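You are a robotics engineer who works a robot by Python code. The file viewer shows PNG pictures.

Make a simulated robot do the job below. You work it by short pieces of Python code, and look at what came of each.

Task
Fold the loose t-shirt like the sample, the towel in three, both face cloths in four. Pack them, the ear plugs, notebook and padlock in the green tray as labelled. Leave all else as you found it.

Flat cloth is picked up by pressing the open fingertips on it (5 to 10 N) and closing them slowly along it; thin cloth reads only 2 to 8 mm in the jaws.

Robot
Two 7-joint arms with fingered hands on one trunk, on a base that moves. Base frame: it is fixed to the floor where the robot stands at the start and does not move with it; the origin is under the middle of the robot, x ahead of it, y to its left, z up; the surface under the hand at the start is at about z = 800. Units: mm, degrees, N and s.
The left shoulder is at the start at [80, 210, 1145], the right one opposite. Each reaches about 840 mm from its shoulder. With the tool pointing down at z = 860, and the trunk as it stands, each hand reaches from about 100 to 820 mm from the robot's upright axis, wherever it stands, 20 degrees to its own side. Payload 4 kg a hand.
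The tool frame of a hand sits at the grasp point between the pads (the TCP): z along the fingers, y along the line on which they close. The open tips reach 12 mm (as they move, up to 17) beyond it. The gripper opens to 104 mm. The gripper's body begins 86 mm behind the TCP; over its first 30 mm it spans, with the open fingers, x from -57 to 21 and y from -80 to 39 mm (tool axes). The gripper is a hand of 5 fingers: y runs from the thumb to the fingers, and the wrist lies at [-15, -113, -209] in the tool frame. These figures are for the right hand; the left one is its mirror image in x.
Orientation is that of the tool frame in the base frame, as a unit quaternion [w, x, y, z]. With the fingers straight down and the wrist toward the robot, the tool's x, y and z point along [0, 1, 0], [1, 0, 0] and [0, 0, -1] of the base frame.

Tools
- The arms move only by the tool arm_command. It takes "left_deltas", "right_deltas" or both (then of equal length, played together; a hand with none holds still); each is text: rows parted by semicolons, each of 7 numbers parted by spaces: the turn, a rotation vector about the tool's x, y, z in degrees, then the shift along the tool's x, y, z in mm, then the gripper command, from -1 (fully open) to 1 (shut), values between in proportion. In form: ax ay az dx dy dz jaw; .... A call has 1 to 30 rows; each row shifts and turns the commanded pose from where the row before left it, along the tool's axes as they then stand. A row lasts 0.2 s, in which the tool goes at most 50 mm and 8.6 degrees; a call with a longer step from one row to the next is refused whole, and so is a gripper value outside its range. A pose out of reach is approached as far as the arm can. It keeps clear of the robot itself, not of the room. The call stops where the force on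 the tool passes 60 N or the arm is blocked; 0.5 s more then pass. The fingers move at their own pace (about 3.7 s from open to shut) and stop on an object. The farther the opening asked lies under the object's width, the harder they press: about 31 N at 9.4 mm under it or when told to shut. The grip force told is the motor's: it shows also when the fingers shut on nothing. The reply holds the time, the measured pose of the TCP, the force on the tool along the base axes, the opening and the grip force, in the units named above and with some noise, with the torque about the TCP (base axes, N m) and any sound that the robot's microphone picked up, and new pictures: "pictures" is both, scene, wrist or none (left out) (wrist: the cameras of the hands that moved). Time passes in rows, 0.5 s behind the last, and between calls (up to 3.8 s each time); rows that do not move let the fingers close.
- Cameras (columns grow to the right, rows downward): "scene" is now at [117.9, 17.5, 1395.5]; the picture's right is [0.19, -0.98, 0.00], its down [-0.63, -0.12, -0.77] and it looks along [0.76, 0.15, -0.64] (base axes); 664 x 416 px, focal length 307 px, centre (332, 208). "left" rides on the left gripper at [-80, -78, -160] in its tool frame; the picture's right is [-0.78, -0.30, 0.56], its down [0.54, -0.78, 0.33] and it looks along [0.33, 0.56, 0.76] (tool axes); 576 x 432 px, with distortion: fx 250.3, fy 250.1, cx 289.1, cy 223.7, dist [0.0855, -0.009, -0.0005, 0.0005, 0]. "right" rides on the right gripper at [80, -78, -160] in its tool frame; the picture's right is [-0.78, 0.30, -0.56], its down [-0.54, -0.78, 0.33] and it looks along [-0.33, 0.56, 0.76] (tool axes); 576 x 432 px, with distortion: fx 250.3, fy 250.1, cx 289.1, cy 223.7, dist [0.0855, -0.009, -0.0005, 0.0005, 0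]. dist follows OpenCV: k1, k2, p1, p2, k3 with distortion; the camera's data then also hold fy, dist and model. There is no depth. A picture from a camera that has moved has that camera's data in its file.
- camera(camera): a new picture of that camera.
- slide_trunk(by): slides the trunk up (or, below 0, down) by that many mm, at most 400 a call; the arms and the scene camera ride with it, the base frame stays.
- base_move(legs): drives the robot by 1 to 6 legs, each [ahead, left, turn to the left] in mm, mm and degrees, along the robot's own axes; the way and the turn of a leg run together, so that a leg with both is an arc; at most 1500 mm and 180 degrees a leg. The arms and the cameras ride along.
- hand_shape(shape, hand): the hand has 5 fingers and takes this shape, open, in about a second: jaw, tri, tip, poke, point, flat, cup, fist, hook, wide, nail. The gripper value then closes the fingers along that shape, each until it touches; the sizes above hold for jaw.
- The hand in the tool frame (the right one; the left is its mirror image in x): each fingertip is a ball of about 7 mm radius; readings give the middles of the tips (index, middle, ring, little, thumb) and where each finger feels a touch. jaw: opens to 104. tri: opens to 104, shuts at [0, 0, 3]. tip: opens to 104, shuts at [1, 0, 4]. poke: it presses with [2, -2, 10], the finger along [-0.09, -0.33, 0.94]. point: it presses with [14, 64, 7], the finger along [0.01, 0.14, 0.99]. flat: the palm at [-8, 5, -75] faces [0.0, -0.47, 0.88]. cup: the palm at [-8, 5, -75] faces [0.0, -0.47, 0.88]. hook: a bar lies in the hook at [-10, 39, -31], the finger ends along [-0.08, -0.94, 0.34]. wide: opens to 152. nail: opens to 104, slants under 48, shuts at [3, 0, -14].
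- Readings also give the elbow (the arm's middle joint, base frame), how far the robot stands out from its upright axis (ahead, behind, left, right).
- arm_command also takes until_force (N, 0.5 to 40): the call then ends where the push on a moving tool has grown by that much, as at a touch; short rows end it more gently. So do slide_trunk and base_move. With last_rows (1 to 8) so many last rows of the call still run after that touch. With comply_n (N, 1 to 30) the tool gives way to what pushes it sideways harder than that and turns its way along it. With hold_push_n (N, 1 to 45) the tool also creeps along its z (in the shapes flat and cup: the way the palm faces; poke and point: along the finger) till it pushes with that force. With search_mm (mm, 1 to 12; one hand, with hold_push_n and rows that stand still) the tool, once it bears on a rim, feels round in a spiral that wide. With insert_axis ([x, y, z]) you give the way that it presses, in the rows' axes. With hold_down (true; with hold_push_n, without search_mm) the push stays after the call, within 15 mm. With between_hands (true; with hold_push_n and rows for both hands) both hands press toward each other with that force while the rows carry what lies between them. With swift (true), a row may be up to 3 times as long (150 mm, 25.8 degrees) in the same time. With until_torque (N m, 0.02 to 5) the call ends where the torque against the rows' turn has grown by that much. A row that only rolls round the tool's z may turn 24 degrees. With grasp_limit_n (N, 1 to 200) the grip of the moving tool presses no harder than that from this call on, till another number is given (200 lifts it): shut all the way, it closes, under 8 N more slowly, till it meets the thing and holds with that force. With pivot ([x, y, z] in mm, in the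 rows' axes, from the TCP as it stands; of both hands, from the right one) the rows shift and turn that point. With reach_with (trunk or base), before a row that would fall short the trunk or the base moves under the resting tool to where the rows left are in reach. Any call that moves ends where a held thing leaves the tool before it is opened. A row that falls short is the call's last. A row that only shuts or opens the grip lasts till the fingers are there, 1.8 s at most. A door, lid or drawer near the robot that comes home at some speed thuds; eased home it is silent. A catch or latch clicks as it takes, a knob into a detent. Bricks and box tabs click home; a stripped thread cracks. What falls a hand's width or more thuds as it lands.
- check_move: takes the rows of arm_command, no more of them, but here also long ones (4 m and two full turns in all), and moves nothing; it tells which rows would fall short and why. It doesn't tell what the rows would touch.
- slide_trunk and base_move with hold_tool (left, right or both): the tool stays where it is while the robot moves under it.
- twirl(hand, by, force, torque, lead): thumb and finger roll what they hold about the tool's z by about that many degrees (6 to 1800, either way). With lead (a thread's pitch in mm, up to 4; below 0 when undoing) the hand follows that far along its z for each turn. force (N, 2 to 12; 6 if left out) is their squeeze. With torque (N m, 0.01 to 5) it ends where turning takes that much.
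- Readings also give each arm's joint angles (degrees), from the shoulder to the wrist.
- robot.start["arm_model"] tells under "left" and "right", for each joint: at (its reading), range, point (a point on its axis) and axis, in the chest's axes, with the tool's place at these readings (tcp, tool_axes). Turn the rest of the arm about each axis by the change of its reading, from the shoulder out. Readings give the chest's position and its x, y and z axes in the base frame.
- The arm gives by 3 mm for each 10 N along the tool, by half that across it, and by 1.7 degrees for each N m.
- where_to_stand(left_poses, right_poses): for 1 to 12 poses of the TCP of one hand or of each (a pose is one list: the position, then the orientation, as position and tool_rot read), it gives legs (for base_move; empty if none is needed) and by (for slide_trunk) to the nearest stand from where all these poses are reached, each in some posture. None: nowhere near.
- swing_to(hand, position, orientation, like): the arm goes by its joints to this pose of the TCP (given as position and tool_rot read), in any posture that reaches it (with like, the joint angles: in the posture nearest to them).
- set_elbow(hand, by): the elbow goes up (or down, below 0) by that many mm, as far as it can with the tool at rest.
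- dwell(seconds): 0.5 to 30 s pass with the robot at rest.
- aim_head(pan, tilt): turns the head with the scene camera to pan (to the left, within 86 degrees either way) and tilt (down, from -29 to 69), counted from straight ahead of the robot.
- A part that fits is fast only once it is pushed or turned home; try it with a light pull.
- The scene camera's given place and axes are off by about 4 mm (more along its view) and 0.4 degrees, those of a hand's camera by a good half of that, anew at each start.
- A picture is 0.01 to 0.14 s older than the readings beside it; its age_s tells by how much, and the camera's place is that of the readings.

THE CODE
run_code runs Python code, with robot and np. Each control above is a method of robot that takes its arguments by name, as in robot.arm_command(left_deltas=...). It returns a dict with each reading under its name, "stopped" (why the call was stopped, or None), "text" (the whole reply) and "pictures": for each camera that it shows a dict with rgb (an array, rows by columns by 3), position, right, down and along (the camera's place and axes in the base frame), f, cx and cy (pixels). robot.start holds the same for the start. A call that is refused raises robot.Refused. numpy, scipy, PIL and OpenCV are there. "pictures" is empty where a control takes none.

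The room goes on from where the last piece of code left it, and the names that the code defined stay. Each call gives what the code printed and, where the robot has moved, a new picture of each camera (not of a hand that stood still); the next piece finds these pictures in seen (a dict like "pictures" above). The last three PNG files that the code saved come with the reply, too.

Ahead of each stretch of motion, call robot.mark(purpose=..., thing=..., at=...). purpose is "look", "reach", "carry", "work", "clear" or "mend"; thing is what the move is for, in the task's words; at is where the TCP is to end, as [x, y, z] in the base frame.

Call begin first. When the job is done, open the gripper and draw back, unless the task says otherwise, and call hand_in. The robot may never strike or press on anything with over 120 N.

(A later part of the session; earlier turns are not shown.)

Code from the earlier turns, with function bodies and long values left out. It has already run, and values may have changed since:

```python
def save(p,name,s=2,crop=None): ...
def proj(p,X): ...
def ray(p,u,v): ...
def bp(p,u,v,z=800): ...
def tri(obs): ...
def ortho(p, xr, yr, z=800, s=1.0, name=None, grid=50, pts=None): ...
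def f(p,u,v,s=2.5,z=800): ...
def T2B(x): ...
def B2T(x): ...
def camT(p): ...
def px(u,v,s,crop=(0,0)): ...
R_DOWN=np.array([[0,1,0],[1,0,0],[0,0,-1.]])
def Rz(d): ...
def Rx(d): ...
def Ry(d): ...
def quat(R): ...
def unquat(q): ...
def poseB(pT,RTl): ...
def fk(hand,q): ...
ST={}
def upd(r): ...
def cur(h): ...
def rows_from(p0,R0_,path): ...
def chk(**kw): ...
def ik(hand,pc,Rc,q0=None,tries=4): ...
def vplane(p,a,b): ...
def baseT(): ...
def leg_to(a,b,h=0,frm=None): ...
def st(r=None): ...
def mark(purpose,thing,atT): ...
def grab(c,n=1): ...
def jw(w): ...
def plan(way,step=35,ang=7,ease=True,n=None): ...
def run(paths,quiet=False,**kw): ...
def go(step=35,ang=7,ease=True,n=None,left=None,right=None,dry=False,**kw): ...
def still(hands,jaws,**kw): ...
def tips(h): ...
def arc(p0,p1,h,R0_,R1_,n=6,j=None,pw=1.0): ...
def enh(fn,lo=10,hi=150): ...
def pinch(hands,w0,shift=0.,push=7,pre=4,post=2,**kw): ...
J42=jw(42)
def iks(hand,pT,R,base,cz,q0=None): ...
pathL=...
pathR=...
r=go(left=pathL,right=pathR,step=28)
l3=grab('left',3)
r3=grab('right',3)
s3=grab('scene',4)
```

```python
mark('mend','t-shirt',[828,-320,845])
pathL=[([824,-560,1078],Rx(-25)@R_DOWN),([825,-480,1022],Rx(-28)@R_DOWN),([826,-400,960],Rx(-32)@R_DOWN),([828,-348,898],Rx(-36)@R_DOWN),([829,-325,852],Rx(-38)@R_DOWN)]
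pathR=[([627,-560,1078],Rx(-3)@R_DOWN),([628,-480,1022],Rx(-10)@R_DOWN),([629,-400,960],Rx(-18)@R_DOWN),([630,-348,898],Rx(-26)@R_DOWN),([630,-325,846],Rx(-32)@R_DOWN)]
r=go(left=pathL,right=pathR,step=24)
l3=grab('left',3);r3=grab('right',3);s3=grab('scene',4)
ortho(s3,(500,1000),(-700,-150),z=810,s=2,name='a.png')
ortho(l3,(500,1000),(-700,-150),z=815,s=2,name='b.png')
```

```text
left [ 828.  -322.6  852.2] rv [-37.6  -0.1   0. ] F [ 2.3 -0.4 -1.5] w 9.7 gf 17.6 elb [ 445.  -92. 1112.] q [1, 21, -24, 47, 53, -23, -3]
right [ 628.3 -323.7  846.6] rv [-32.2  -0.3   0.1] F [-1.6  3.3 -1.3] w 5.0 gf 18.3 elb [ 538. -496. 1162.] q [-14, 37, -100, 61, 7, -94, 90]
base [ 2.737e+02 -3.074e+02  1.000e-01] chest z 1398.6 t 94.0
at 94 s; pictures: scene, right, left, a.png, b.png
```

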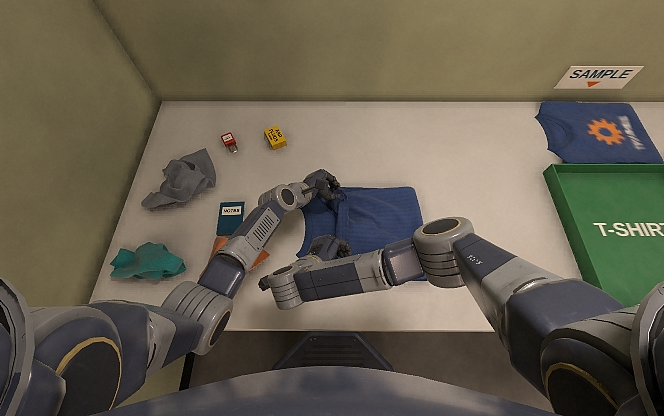

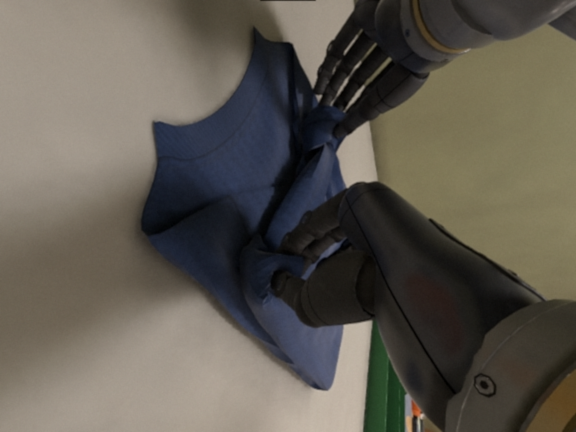

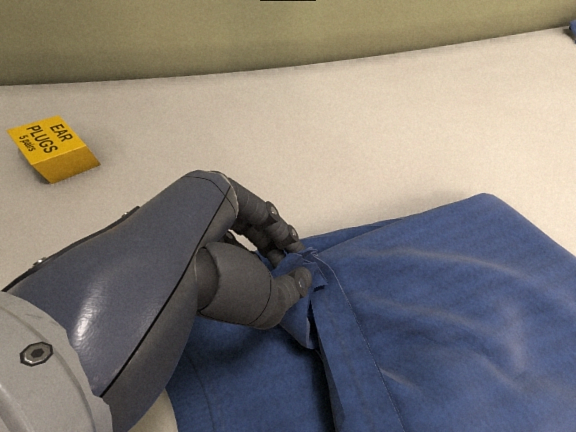

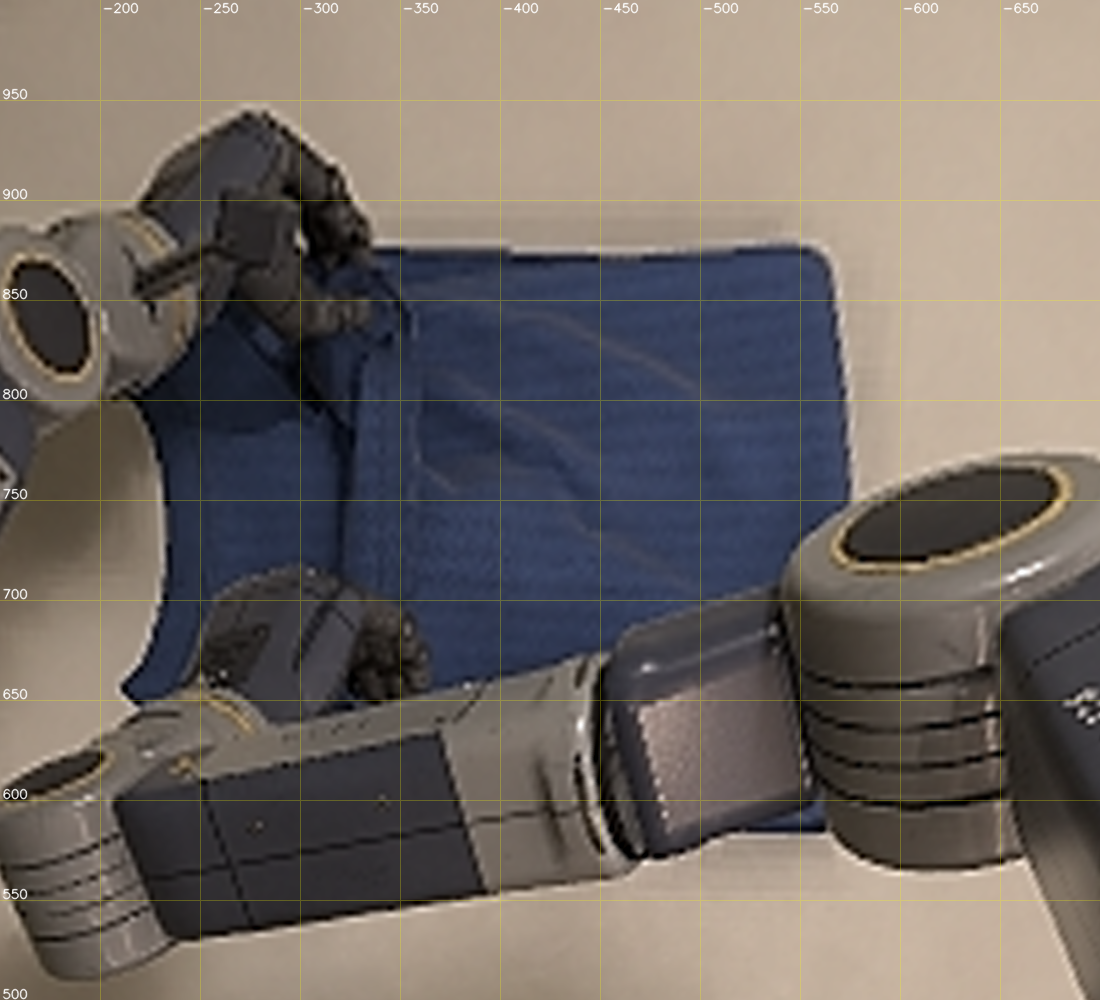

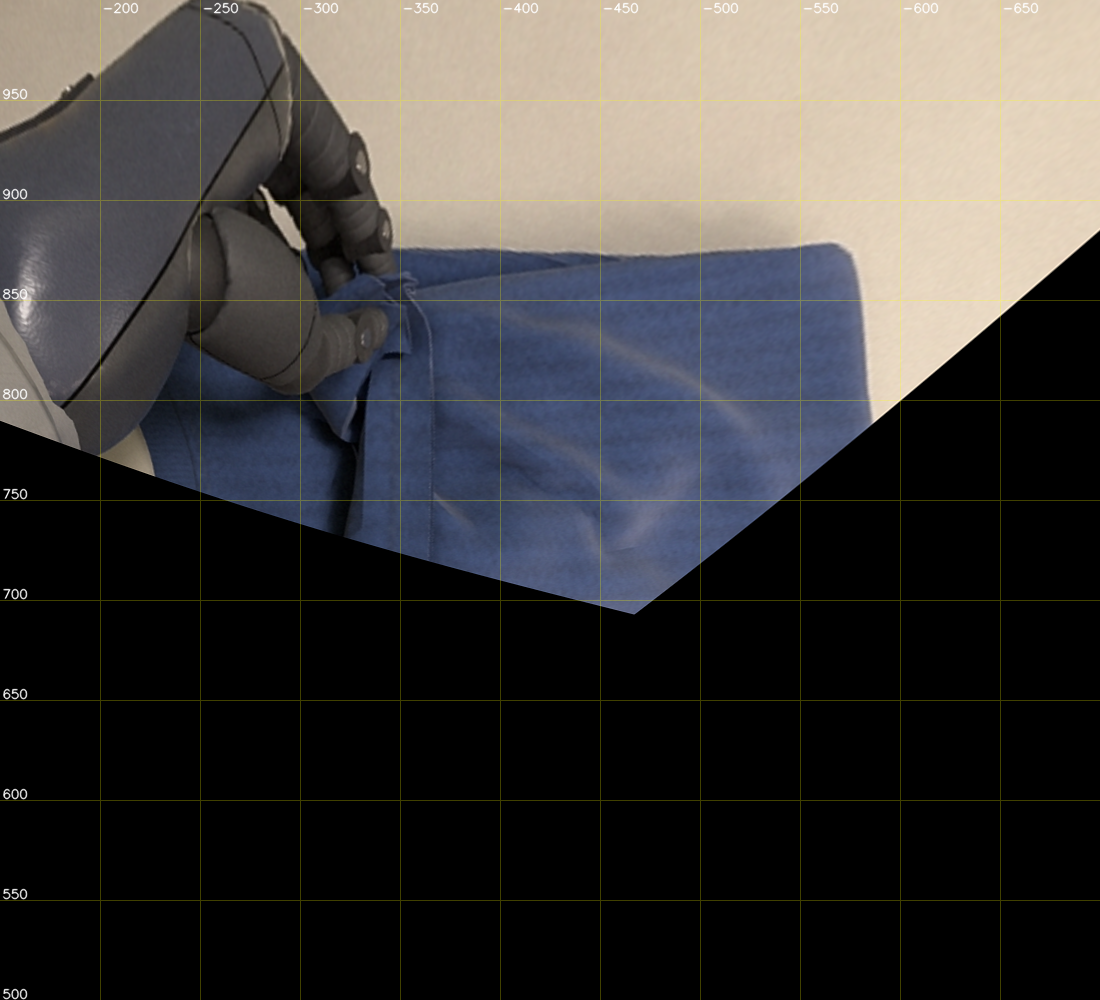

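```python
mark('clear','t-shirt',[829,-270,930])
RL=cur('left')[1];RR=cur('right')[1]
r=go(left=[([829,-321,852],RL,jw(36))],right=[([629,-322,846],RR,jw(36))],n=5,ease=False,quiet=True)
r=go(left=[([829,-290,862],RL,J42),([829,-265,900],Rx(-30)@R_DOWN),([829,-300,960],Rx(-10)@R_DOWN)],right=[([629,-290,858],RR,J42),([629,-268,900],Rx(-22)@R_DOWN),([629,-330,960],R_DOWN)],step=22)
l3=grab('left',3);r3=grab('right',3);s3=grab('scene',4)
ortho(s3,(500,1000),(-700,-150),z=810,s=2,name='a.png')
ortho(r3,(500,1000),(-700,-150),z=815,s=2,name='b.png')
ortho(l3,(500,1000),(-700,-150),z=815,s=2,name='c.png')
```

```text
left [ 828.8 -300.7  960.4] rv [-9.9 -0.2  0.1] F [ 0.9  0.8 -1. ] w 41.6 gf 0.1 elb [ 458.  -96. 1116.] q [-2, 23, -29, 75, -2, -59, 37]
right [ 629.5 -330.6  959.3] rv [0.  0.2 0.2] F [-0.4  3.1 -1.2] w 39.2 gf 0.0 elb [ 532. -646. 1190.] q [30, 44, -118, 106, 1, -85, 95]
base [ 2.737e+02 -3.074e+02  1.000e-01] chest z 1398.4 t 100.0
at 100 s; pictures: scene, right, left, a.png, b.png, c.png
```

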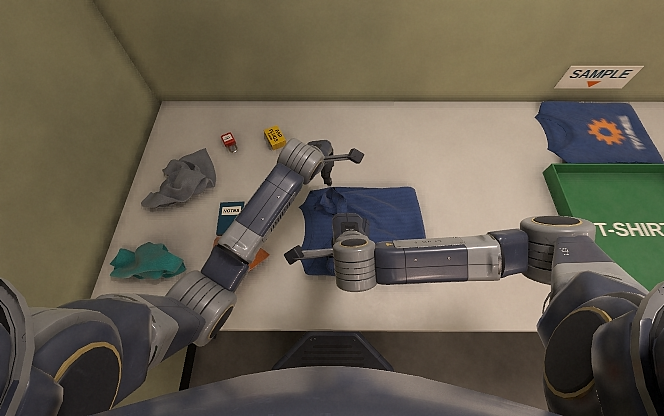

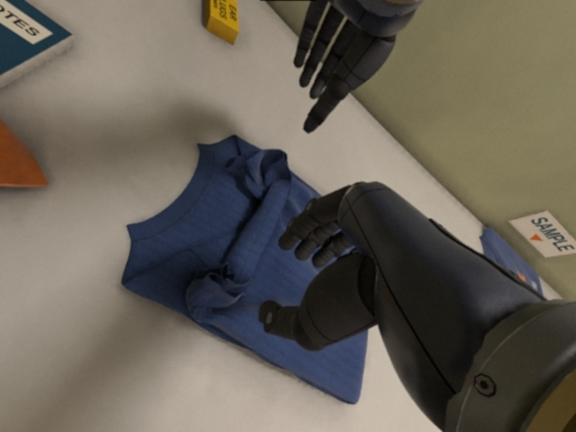

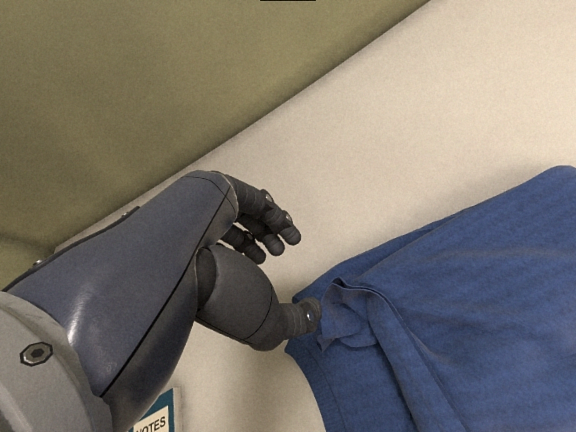

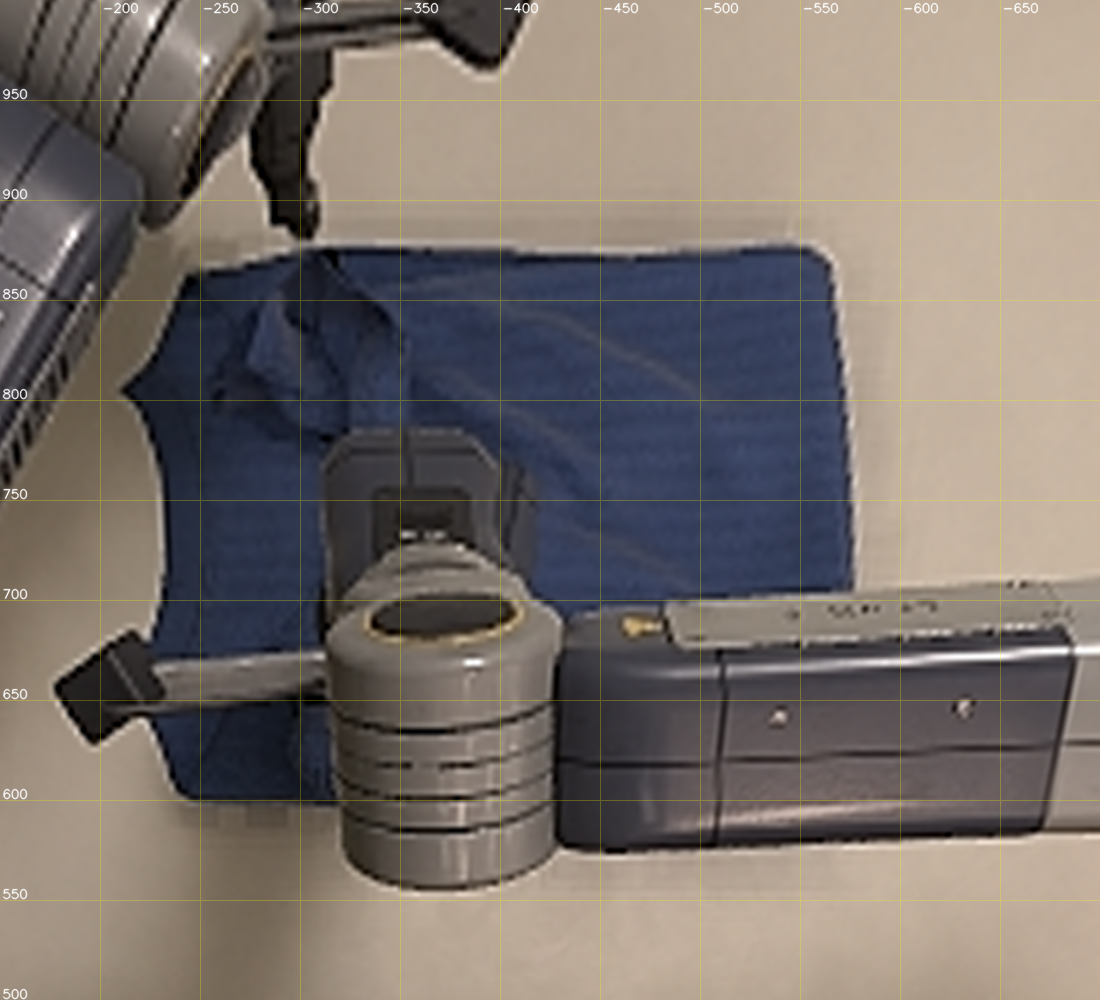

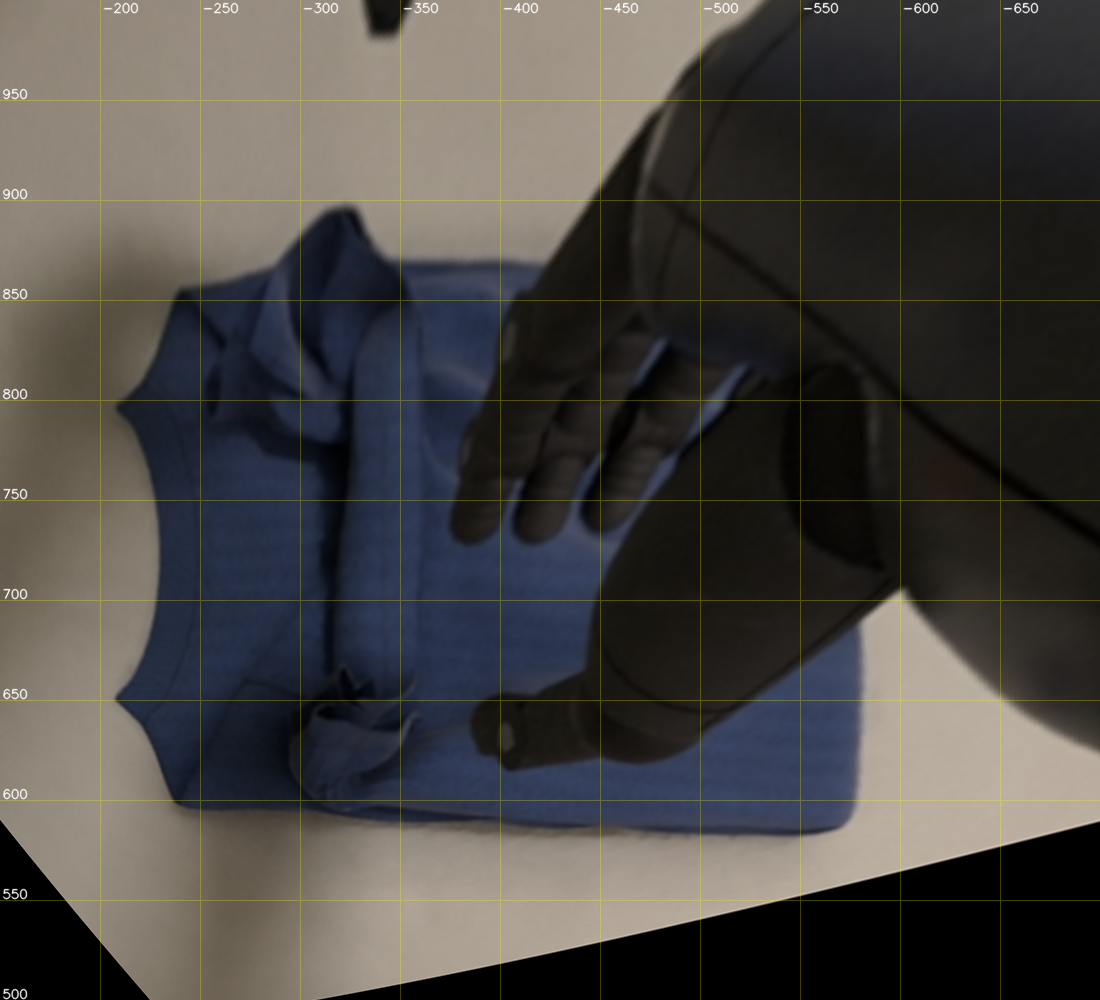

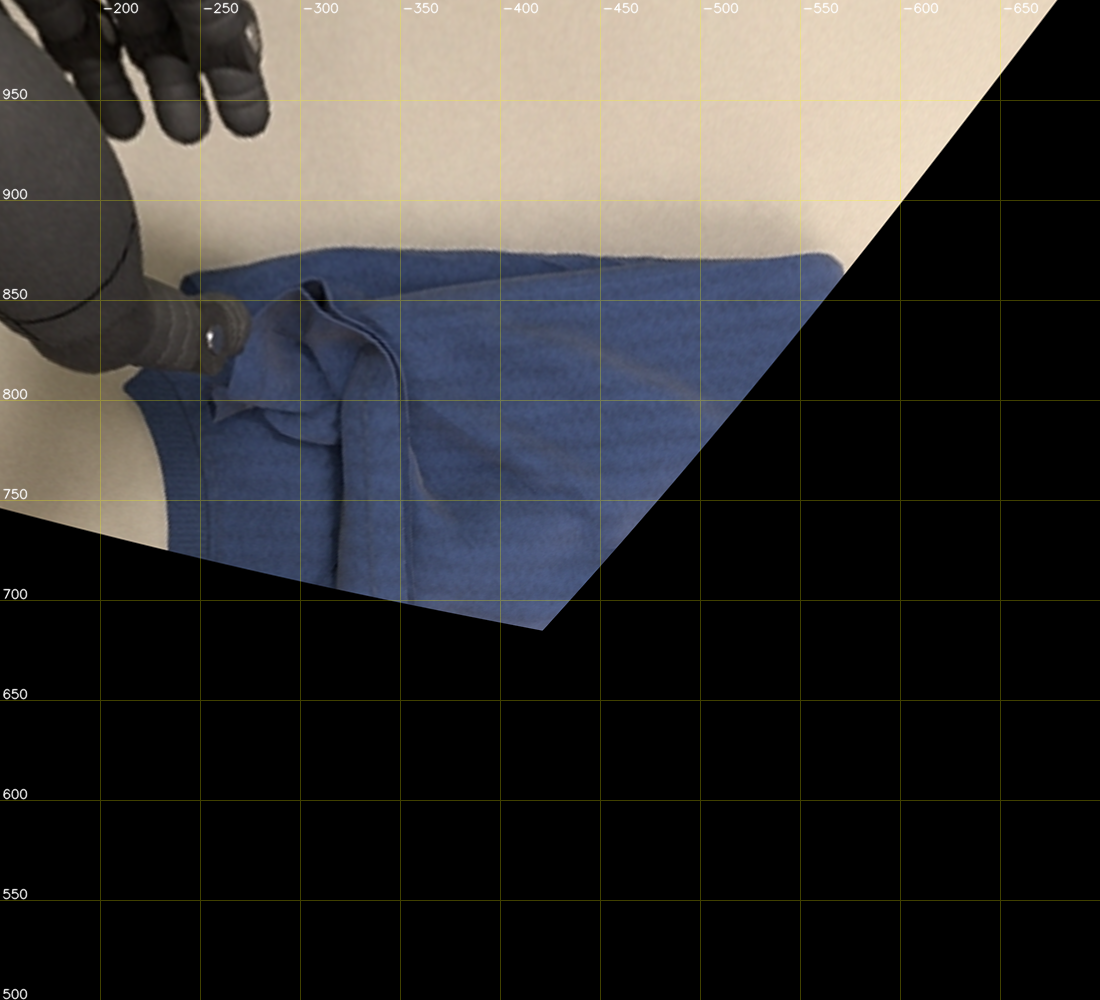

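```python
mark('work','t-shirt',[815,-255,826])
RL=Rx(8)@R_DOWN;RR=Rx(-6)@R_DOWN
r=go(left=[([815,-385,900],RL),([813,-400,850],RL),([813,-385,837],RL)],right=[([640,-385,900],RR),([642,-395,850],RR),([642,-380,836],RR)],step=22)
r=go(left=[([813,-340,834],RL),([815,-295,828],RL),([818,-250,824],RL)],right=[([642,-340,832],RR),([641,-295,826],RR),([640,-250,823],RR)],step=12)
mark('clear','t-shirt',[818,-260,930])
r=go(left=[([818,-240,850],RL),([820,-300,940],R_DOWN)],right=[([640,-240,850],RR),([625,-330,950],R_DOWN)],step=25)
l3=grab('left',3);r3=grab('right',3);s3=grab('scene',4)
ortho(r3,(500,1000),(-700,-150),z=815,s=2,name='b.png')
ortho(l3,(500,1000),(-700,-150),z=815,s=2,name='c.png')
```

```text
left [ 811.9 -385.2  836.3] rv [8.1 0.  0. ] F [ 0.2 -1.7  0.7] w 41.6 gf 0.0 elb [ 517. -186. 1160.] q [-31, 40, -35, 27, -18, -51, 69]
right [ 641.7 -380.3  836.6] rv [-6.1  0.  -0.3] F [-0.1  1.9 -2.7] w 39.2 gf 0.0 elb [ 516. -644. 1176.] q [33, 40, -129, 84, -6, -70, 101]
base [ 2.737e+02 -3.074e+02  1.000e-01] chest z 1398.4 t 102.5
left [ 818.4 -249.5  824.5] rv [8.  0.  0.2] F [-0.5 -2.4  1.5] w 42.1 gf 0.0 elb [ 463. -102. 1118.] q [-6, 24, -34, 49, -21, -47, 50]
right [ 639.9 -249.5  823.1] rv [-6.1  0.1  0.2] F [-0.1  1.4  0.3] w 39.3 gf 0.0 elb [ 523. -521. 1149.] q [-7, 33, -97, 63, -2, -73, 100]
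base [ 2.737e+02 -3.074e+02  1.000e-01] chest z 1398.3 t 105.6
left [ 819.8 -300.1  940.2] rv [-0.1 -0.1 -0.2] F [ 0.9  0.8 -0.7] w 42.1 gf 0.0 elb [ 468. -100. 1120.] q [-5, 25, -34, 71, -10, -63, 42]
right [ 624.9 -331.1  950.1] rv [ 0.1 -0.1 -0.2] F [ 1.8  2.5 -3.3] w 39.8 gf 0.0 elb [ 519. -646. 1179.] q [32, 41, -120, 105, -2, -84, 94]
base [ 2.737e+02 -3.074e+02  1.000e-01] chest z 1398.7 t 108.0
at 108 s; pictures: scene, right, left, b.png, c.png
```

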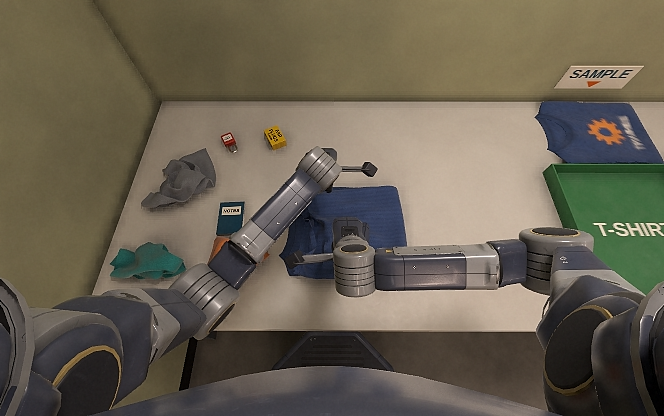

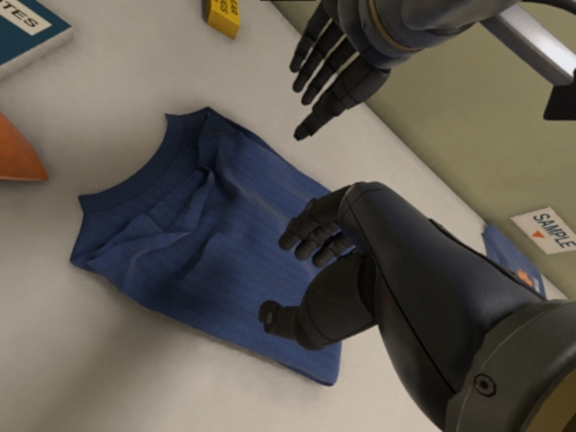

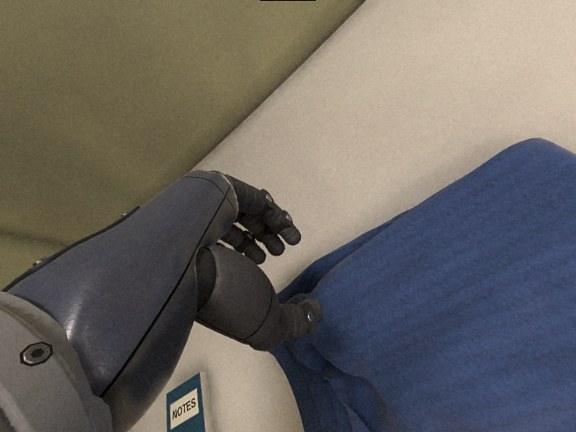

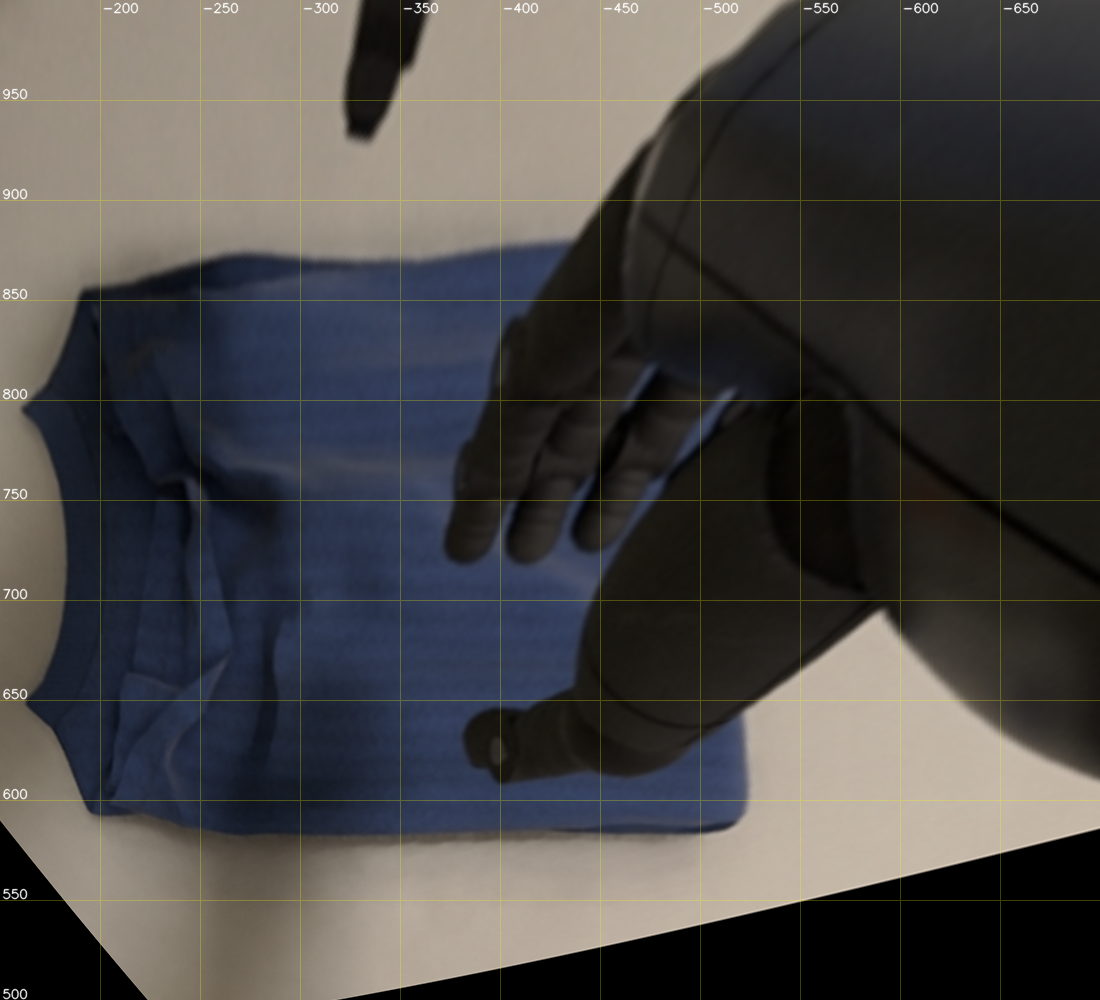

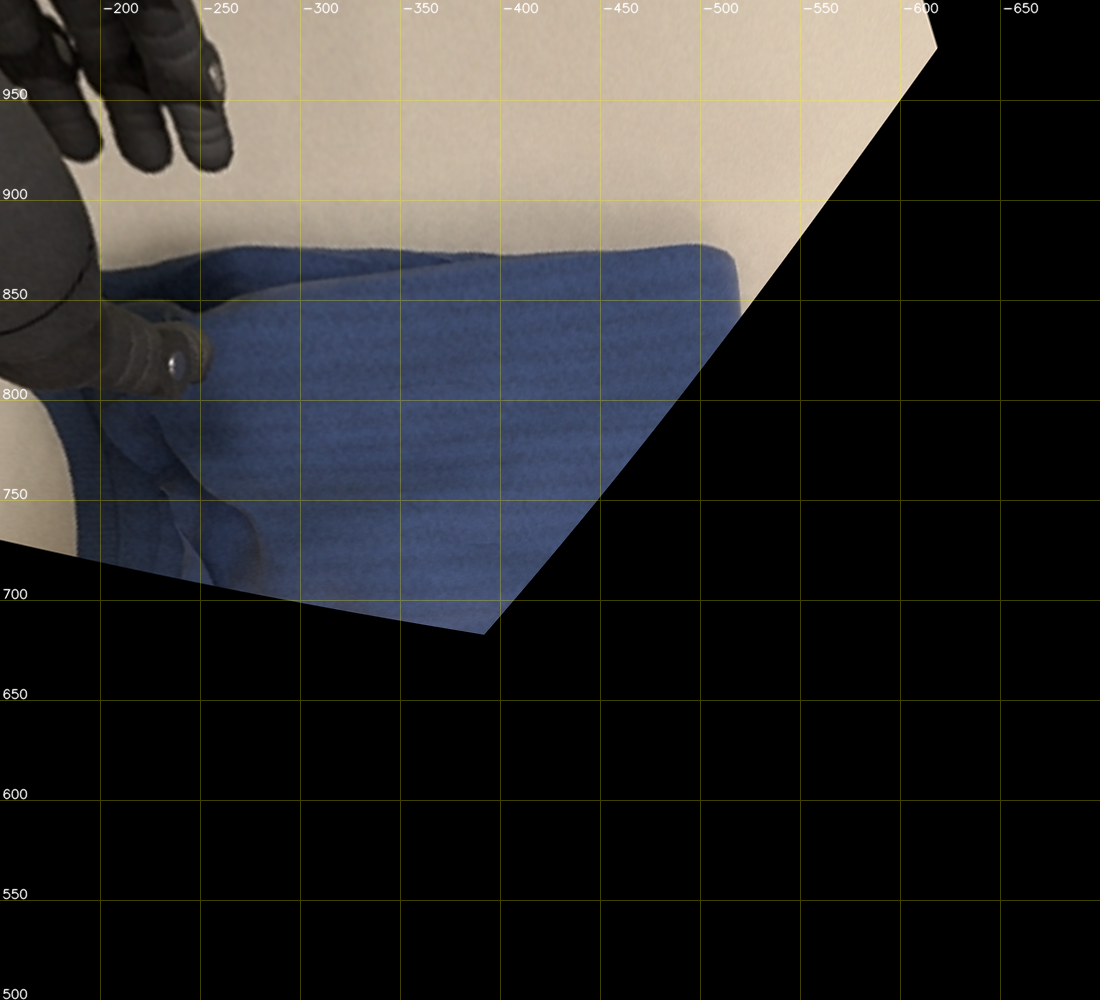

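```python
mark('reach','t-shirt',[731,-420,826])
r=go(left=[([770,-380,920],R_DOWN,-.5),([731,-420,880],R_DOWN,-1),([731,-420,845],R_DOWN,-1)],right=[([600,-520,970],R_DOWN),([580,-660,970],R_DOWN),([570,-720,960],R_DOWN)],step=30)
s3=grab('scene',3);ortho(s3,(440,1000),(-700,-100),z=810,s=1.8,name='a.png')
r=still(['left'],[-1]*9,hold_push_n=6)
print(ST['left_fingertips'])
```

```text
left [ 731.5 -419.7  843.9] rv [-0.  -0.2 -0.2] F [ 1.5 -0.7 -0.1] w 102.9 gf 0.0 elb [ 471. -149. 1125.] q [-28, 27, -39, 50, -20, -57, 75]
right [ 571.  -718.8  959.3] rv [ 0.2 -0.  -0. ] F [ 1.5  1.5 -0.2] w 39.8 gf 0.0 elb [ 271. -811. 1393.] q [104, 86, -145, 106, -7, -11, 83]
base [ 2.737e+02 -3.074e+02  1.000e-01] chest z 1398.5 t 112.1
left [ 731.1 -419.9  821.4] rv [-0.  -0.2 -0.2] F [ 0.9 -1.1  0.9] w 102.9 gf 0.0 elb [ 473. -156. 1128.] q [-30, 28, -39, 44, -21, -53, 79]
right [ 571.  -719.3  959.1] rv [ 0.2 -0.1 -0. ] F [ 2.   1.7 -1.1] w 39.8 gf 0.0 elb [ 271. -811. 1393.] q [104, 86, -145, 106, -7, -11, 83]
base [ 2.737e+02 -3.074e+02  1.000e-01] chest z 1398.6 t 114.2
[[-5.9, 56.9, 3.2], [11.3, 59.0, 3.9], [27.6, 60.0, 0.7], [43.6, 57.0, -18.9], [0.4, -58.9, 1.6]]
at 114 s; pictures: scene, right, left, a.png
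```

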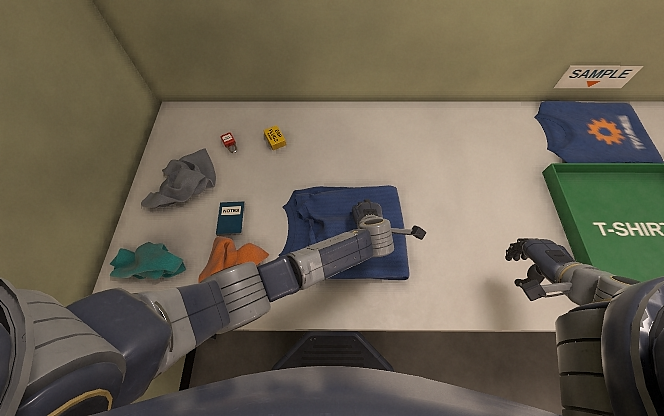

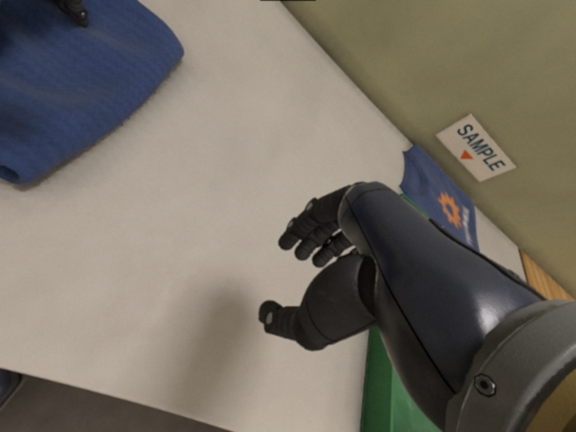

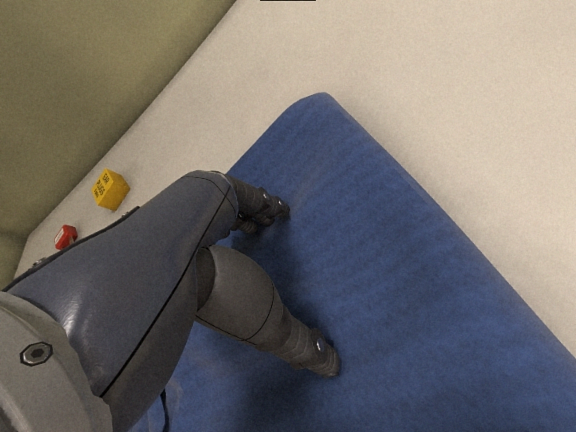

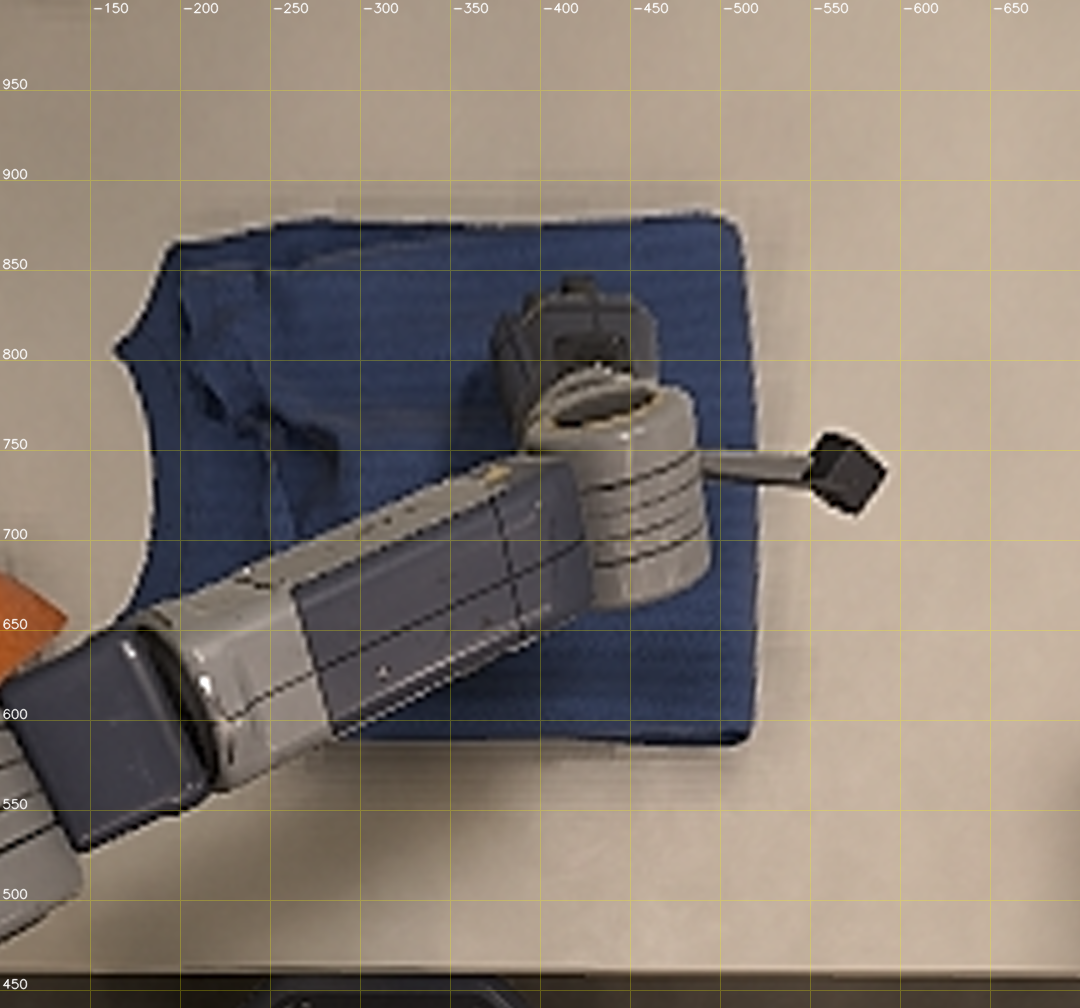

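```python
r=still(['left'],[-1]*4,hold_push_n=6)
z=cur('left')[0][2]
mark('work','t-shirt',[521,-450,z])
r=go(left=[([690,-465,z],Rz(-35)@R_DOWN),([610,-470,z],Rz(-72)@R_DOWN),([521,-455,z],Rz(-90)@R_DOWN)],step=16,ang=5.5,pictures='both')
s3=grab('scene',3);ortho(s3,(380,900),(-750,-150),z=810,s=1.8,name='a.png')
```

```text
left [ 731.3 -420.2  818.1] rv [-0.1 -0.5 -0.2] F [-0.3 -1.   4.6] w 95.9 gf 0.1 elb [ 474. -157. 1128.] q [-31, 29, -39, 42, -21, -53, 80]
right [ 570.8 -719.2  959.1] rv [ 0.2 -0.1 -0. ] F [ 2.2  1.8 -1.1] w 39.8 gf 0.0 elb [ 271. -810. 1393.] q [104, 86, -145, 106, -7, -11, 83]
base [ 2.737e+02 -3.074e+02  1.000e-01] chest z 1398.6 t 115.6
left [ 522.2 -456.6  818.7] rv [ -0.6  -0.3 -89.6] F [ 4.2 -0.1  1.8] w 91.1 gf 0.0 elb [ 413.  -77. 1105.] q [5, 12, -74, 67, 37, -39, -40]
right [ 571.  -719.3  959.1] rv [ 0.2 -0.  -0. ] F [ 2.2  1.7 -1. ] w 39.8 gf 0.1 elb [ 271. -810. 1393.] q [104, 86, -145, 106, -7, -11, 83]
base [ 2.737e+02 -3.074e+02  1.000e-01] chest z 1399.1 t 120.2
at 121 s; pictures: scene, left, a.png
```

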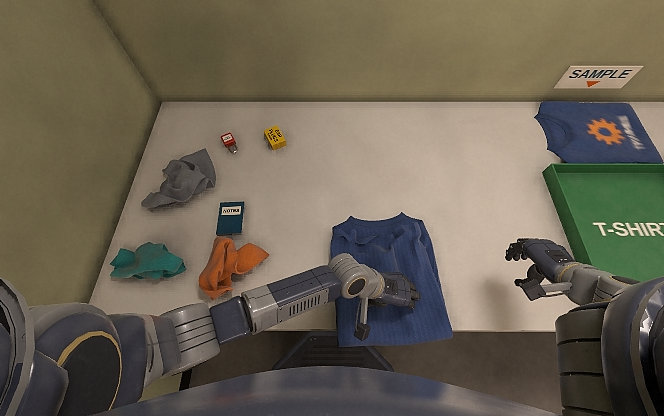

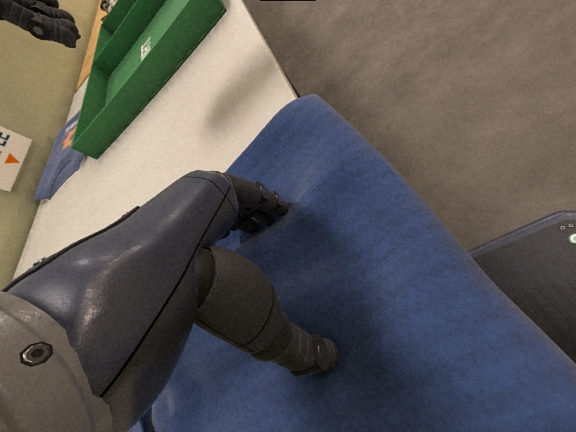

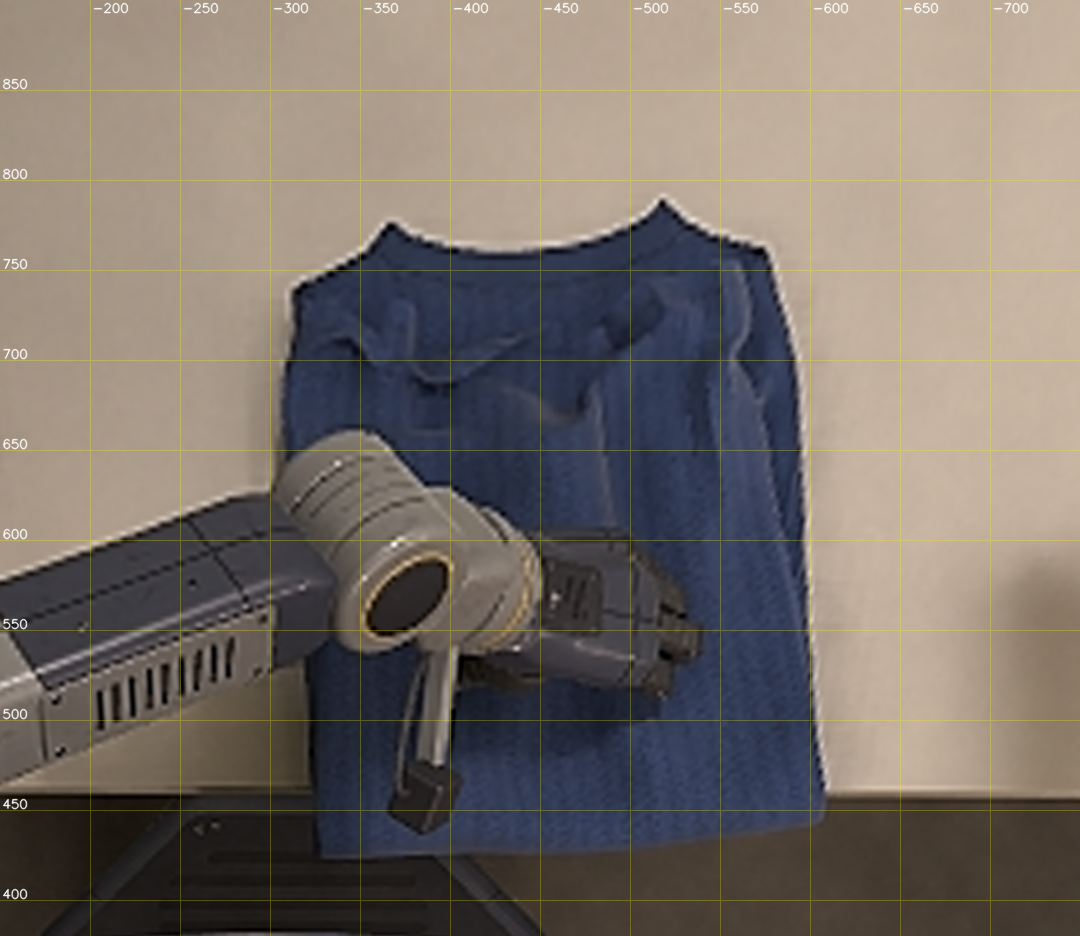

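```python
r=go(left=[([509,-455,818],Rz(-95)@R_DOWN)],step=8,ang=2.5,quiet=True)
mark('clear','t-shirt',[500,-400,910])
r=go(left=[([509,-455,850],Rz(-95)@R_DOWN,-1),([500,-400,920],Rz(-60)@R_DOWN,-.6)],step=25,quiet=True)
s3=grab('scene',3);ortho(s3,(380,900),(-750,-150),z=810,s=1.8,name='a.png')
def Rp(pitch,yaw=0):  # pitch: fingers below the horizontal; 90 = straight down
    return Rz(yaw)@Ry(pitch-90)@R_DOWN
print(Rp(45)[:,2])
for a0,cz in((40,1290),(0,1290),(80,1290)):
  for (a,z,pt) in ((400,810,45),(443,810,45),(420,950,70),(420,1050,75),(600,950,90)):
    print(a0,cz,a,z,pt,iks('left',[a,-350,z],Rp(pt),(a0,-460,0),cz))
```

```text
[ 0.70710678  0.         -0.70710678]
40 1290 400 810 45 l q[-13, -30, -14, 82, 44, 40, -40] e0 elb[-45, -206, 1041]
40 1290 443 810 45 l q[-13, -24, -13, 80, 46, 36, -42] e0 elb[-19, -215, 1025]
40 1290 420 950 70 l q[22, -33, -37, 126, -28, -41, 10] e0 elb[-52, -308, 1048]
40 1290 420 1050 75 l q[58, -22, -81, 138, -30, -79, 1] e0 elb[41, -338, 1013]
40 1290 600 950 90 l q[30, 44, -67, 89, 17, -77, 42] e0 elb[283, -133, 1069]
0 1290 400 810 45 l q[-1, -26, -17, 81, 34, 33, -35] e0 elb[-71, -241, 1029]
0 1290 443 810 45 l q[2, -19, -19, 77, 36, 29, -36] e0 elb[-39, -247, 1013]
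0 1290 420 950 70 l q[33, -25, -45, 121, -24, -46, 8] e0 elb[-46, -313, 1023]
0 1290 420 1050 75 l q[35, 11, -64, 132, -15, -91, 26] e0 elb[108, -208, 994]
0 1290 600 950 90 l q[26, 51, -68, 79, 22, -72, 43] e0 elb[274, -133, 1096]
80 1290 400 810 45 l q[-22, -35, -15, 83, 50, 49, -43] e0 elb[-14, -177, 1054]
80 1290 443 810 45 l q[-11, -30, -15, 82, 41, 39, -38] e0 elb[-7, -214, 1041]
80 1290 420 950 70 l q[8, -40, -29, 130, -37, -38, 23] e0 elb[-49, -268, 1073]
80 1290 420 1050 75 l q[29, -23, -61, 144, -36, -79, 10] e0 elb[41, -295, 1017]
80 1290 600 950 90 l q[27, 29, -55, 98, 6, -82, 32] e0 elb[272, -174, 1024]
at 126 s; pictures: scene, left, a.png
```

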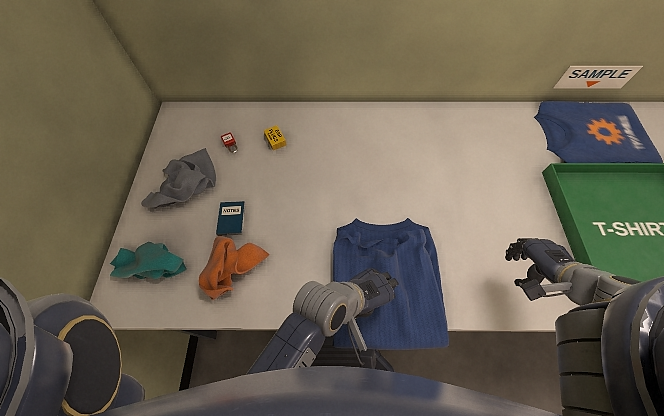

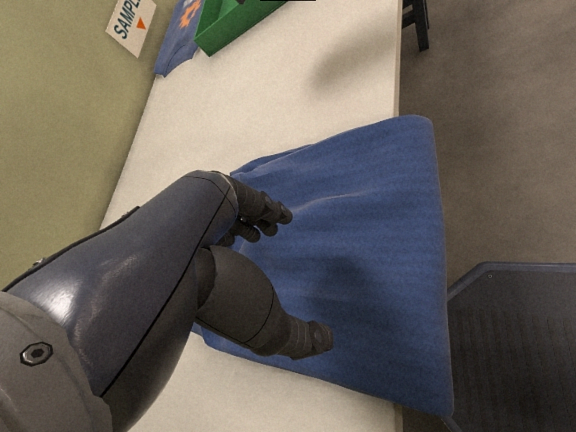

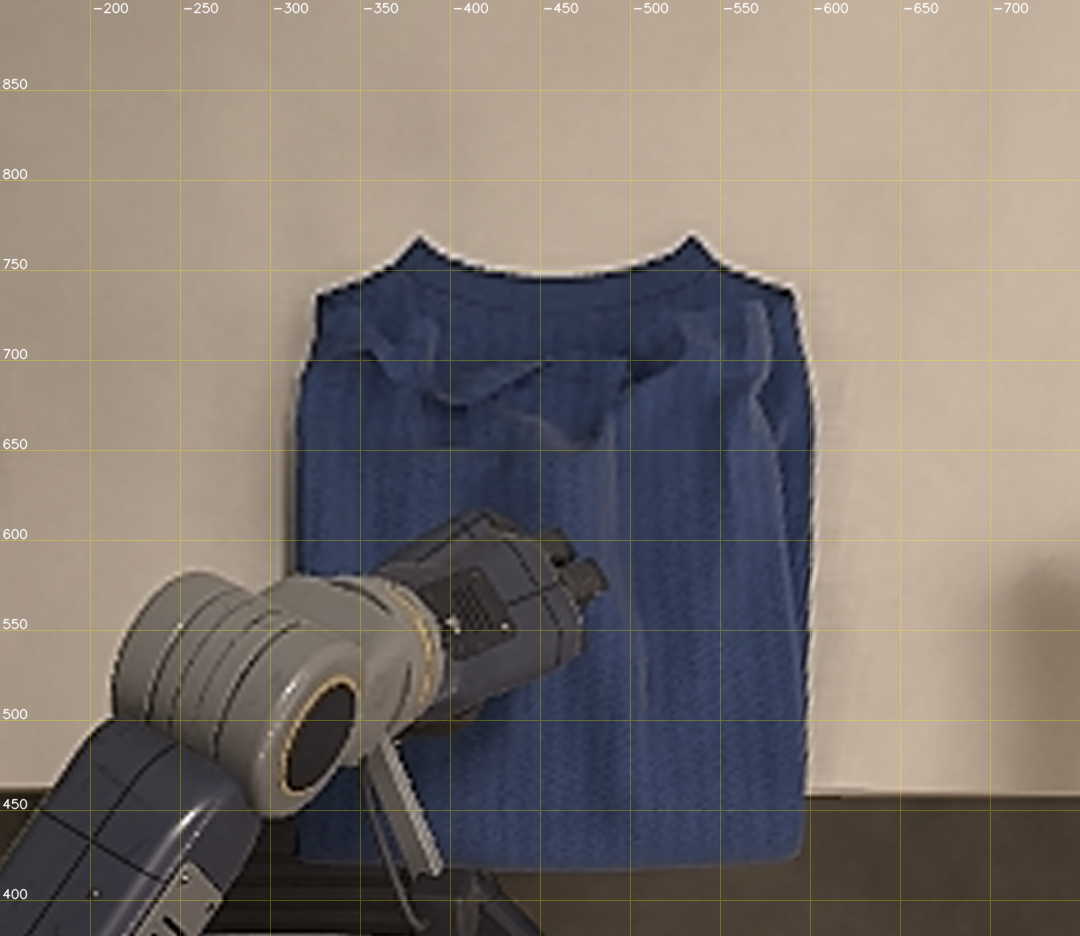

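```python
mark('reach','t-shirt',[395,-350,805])
r=robot.base_move(legs=[leg_to(20,-456,0)]);upd(r)
upd(robot.slide_trunk(by=-95))
J66=jw(66)
r=go(left=[([330,-400,835],Rp(65,-20),J66),([385,-350,806],Rp(40),J66)],right=[([345,-680,840],Rp(65),J66),([385,-562,806],Rp(40),J66)],step=35,ang=8)
upd(robot.aim_head(pan=0,tilt=52))
```

```text
rows 11 CHECK: right hand would fall short: row 2, 3, 4, 5, 6, 7, 8, 9, 10, 11 (row 2: joint 1, 3 at its end (1 is at the shoulder); short by 22.0 mm and 3.0 degrees; another posture of the arm reaches the last pose; with reach_with the robot looks for a place from which the rows are in reach)
left fingertips at the last pose, as now bent (base frame): [[506.0, -217.0, 840.0], [500.0, -201.0, 840.0], [494.0, -187.0, 844.0], [478.0, -175.0, 853.0], [443.0, -230.0, 766.0]]
right fingertips at the last pose, as now bent (base frame): [[550.0, -414.0, 824.0], [555.0, -430.0, 824.0], [557.0, -447.0, 827.0], [554.0, -463.0, 836.0], [516.0, -430.0, 781.0]]
at 132 s; pictures: scene, right, left
```

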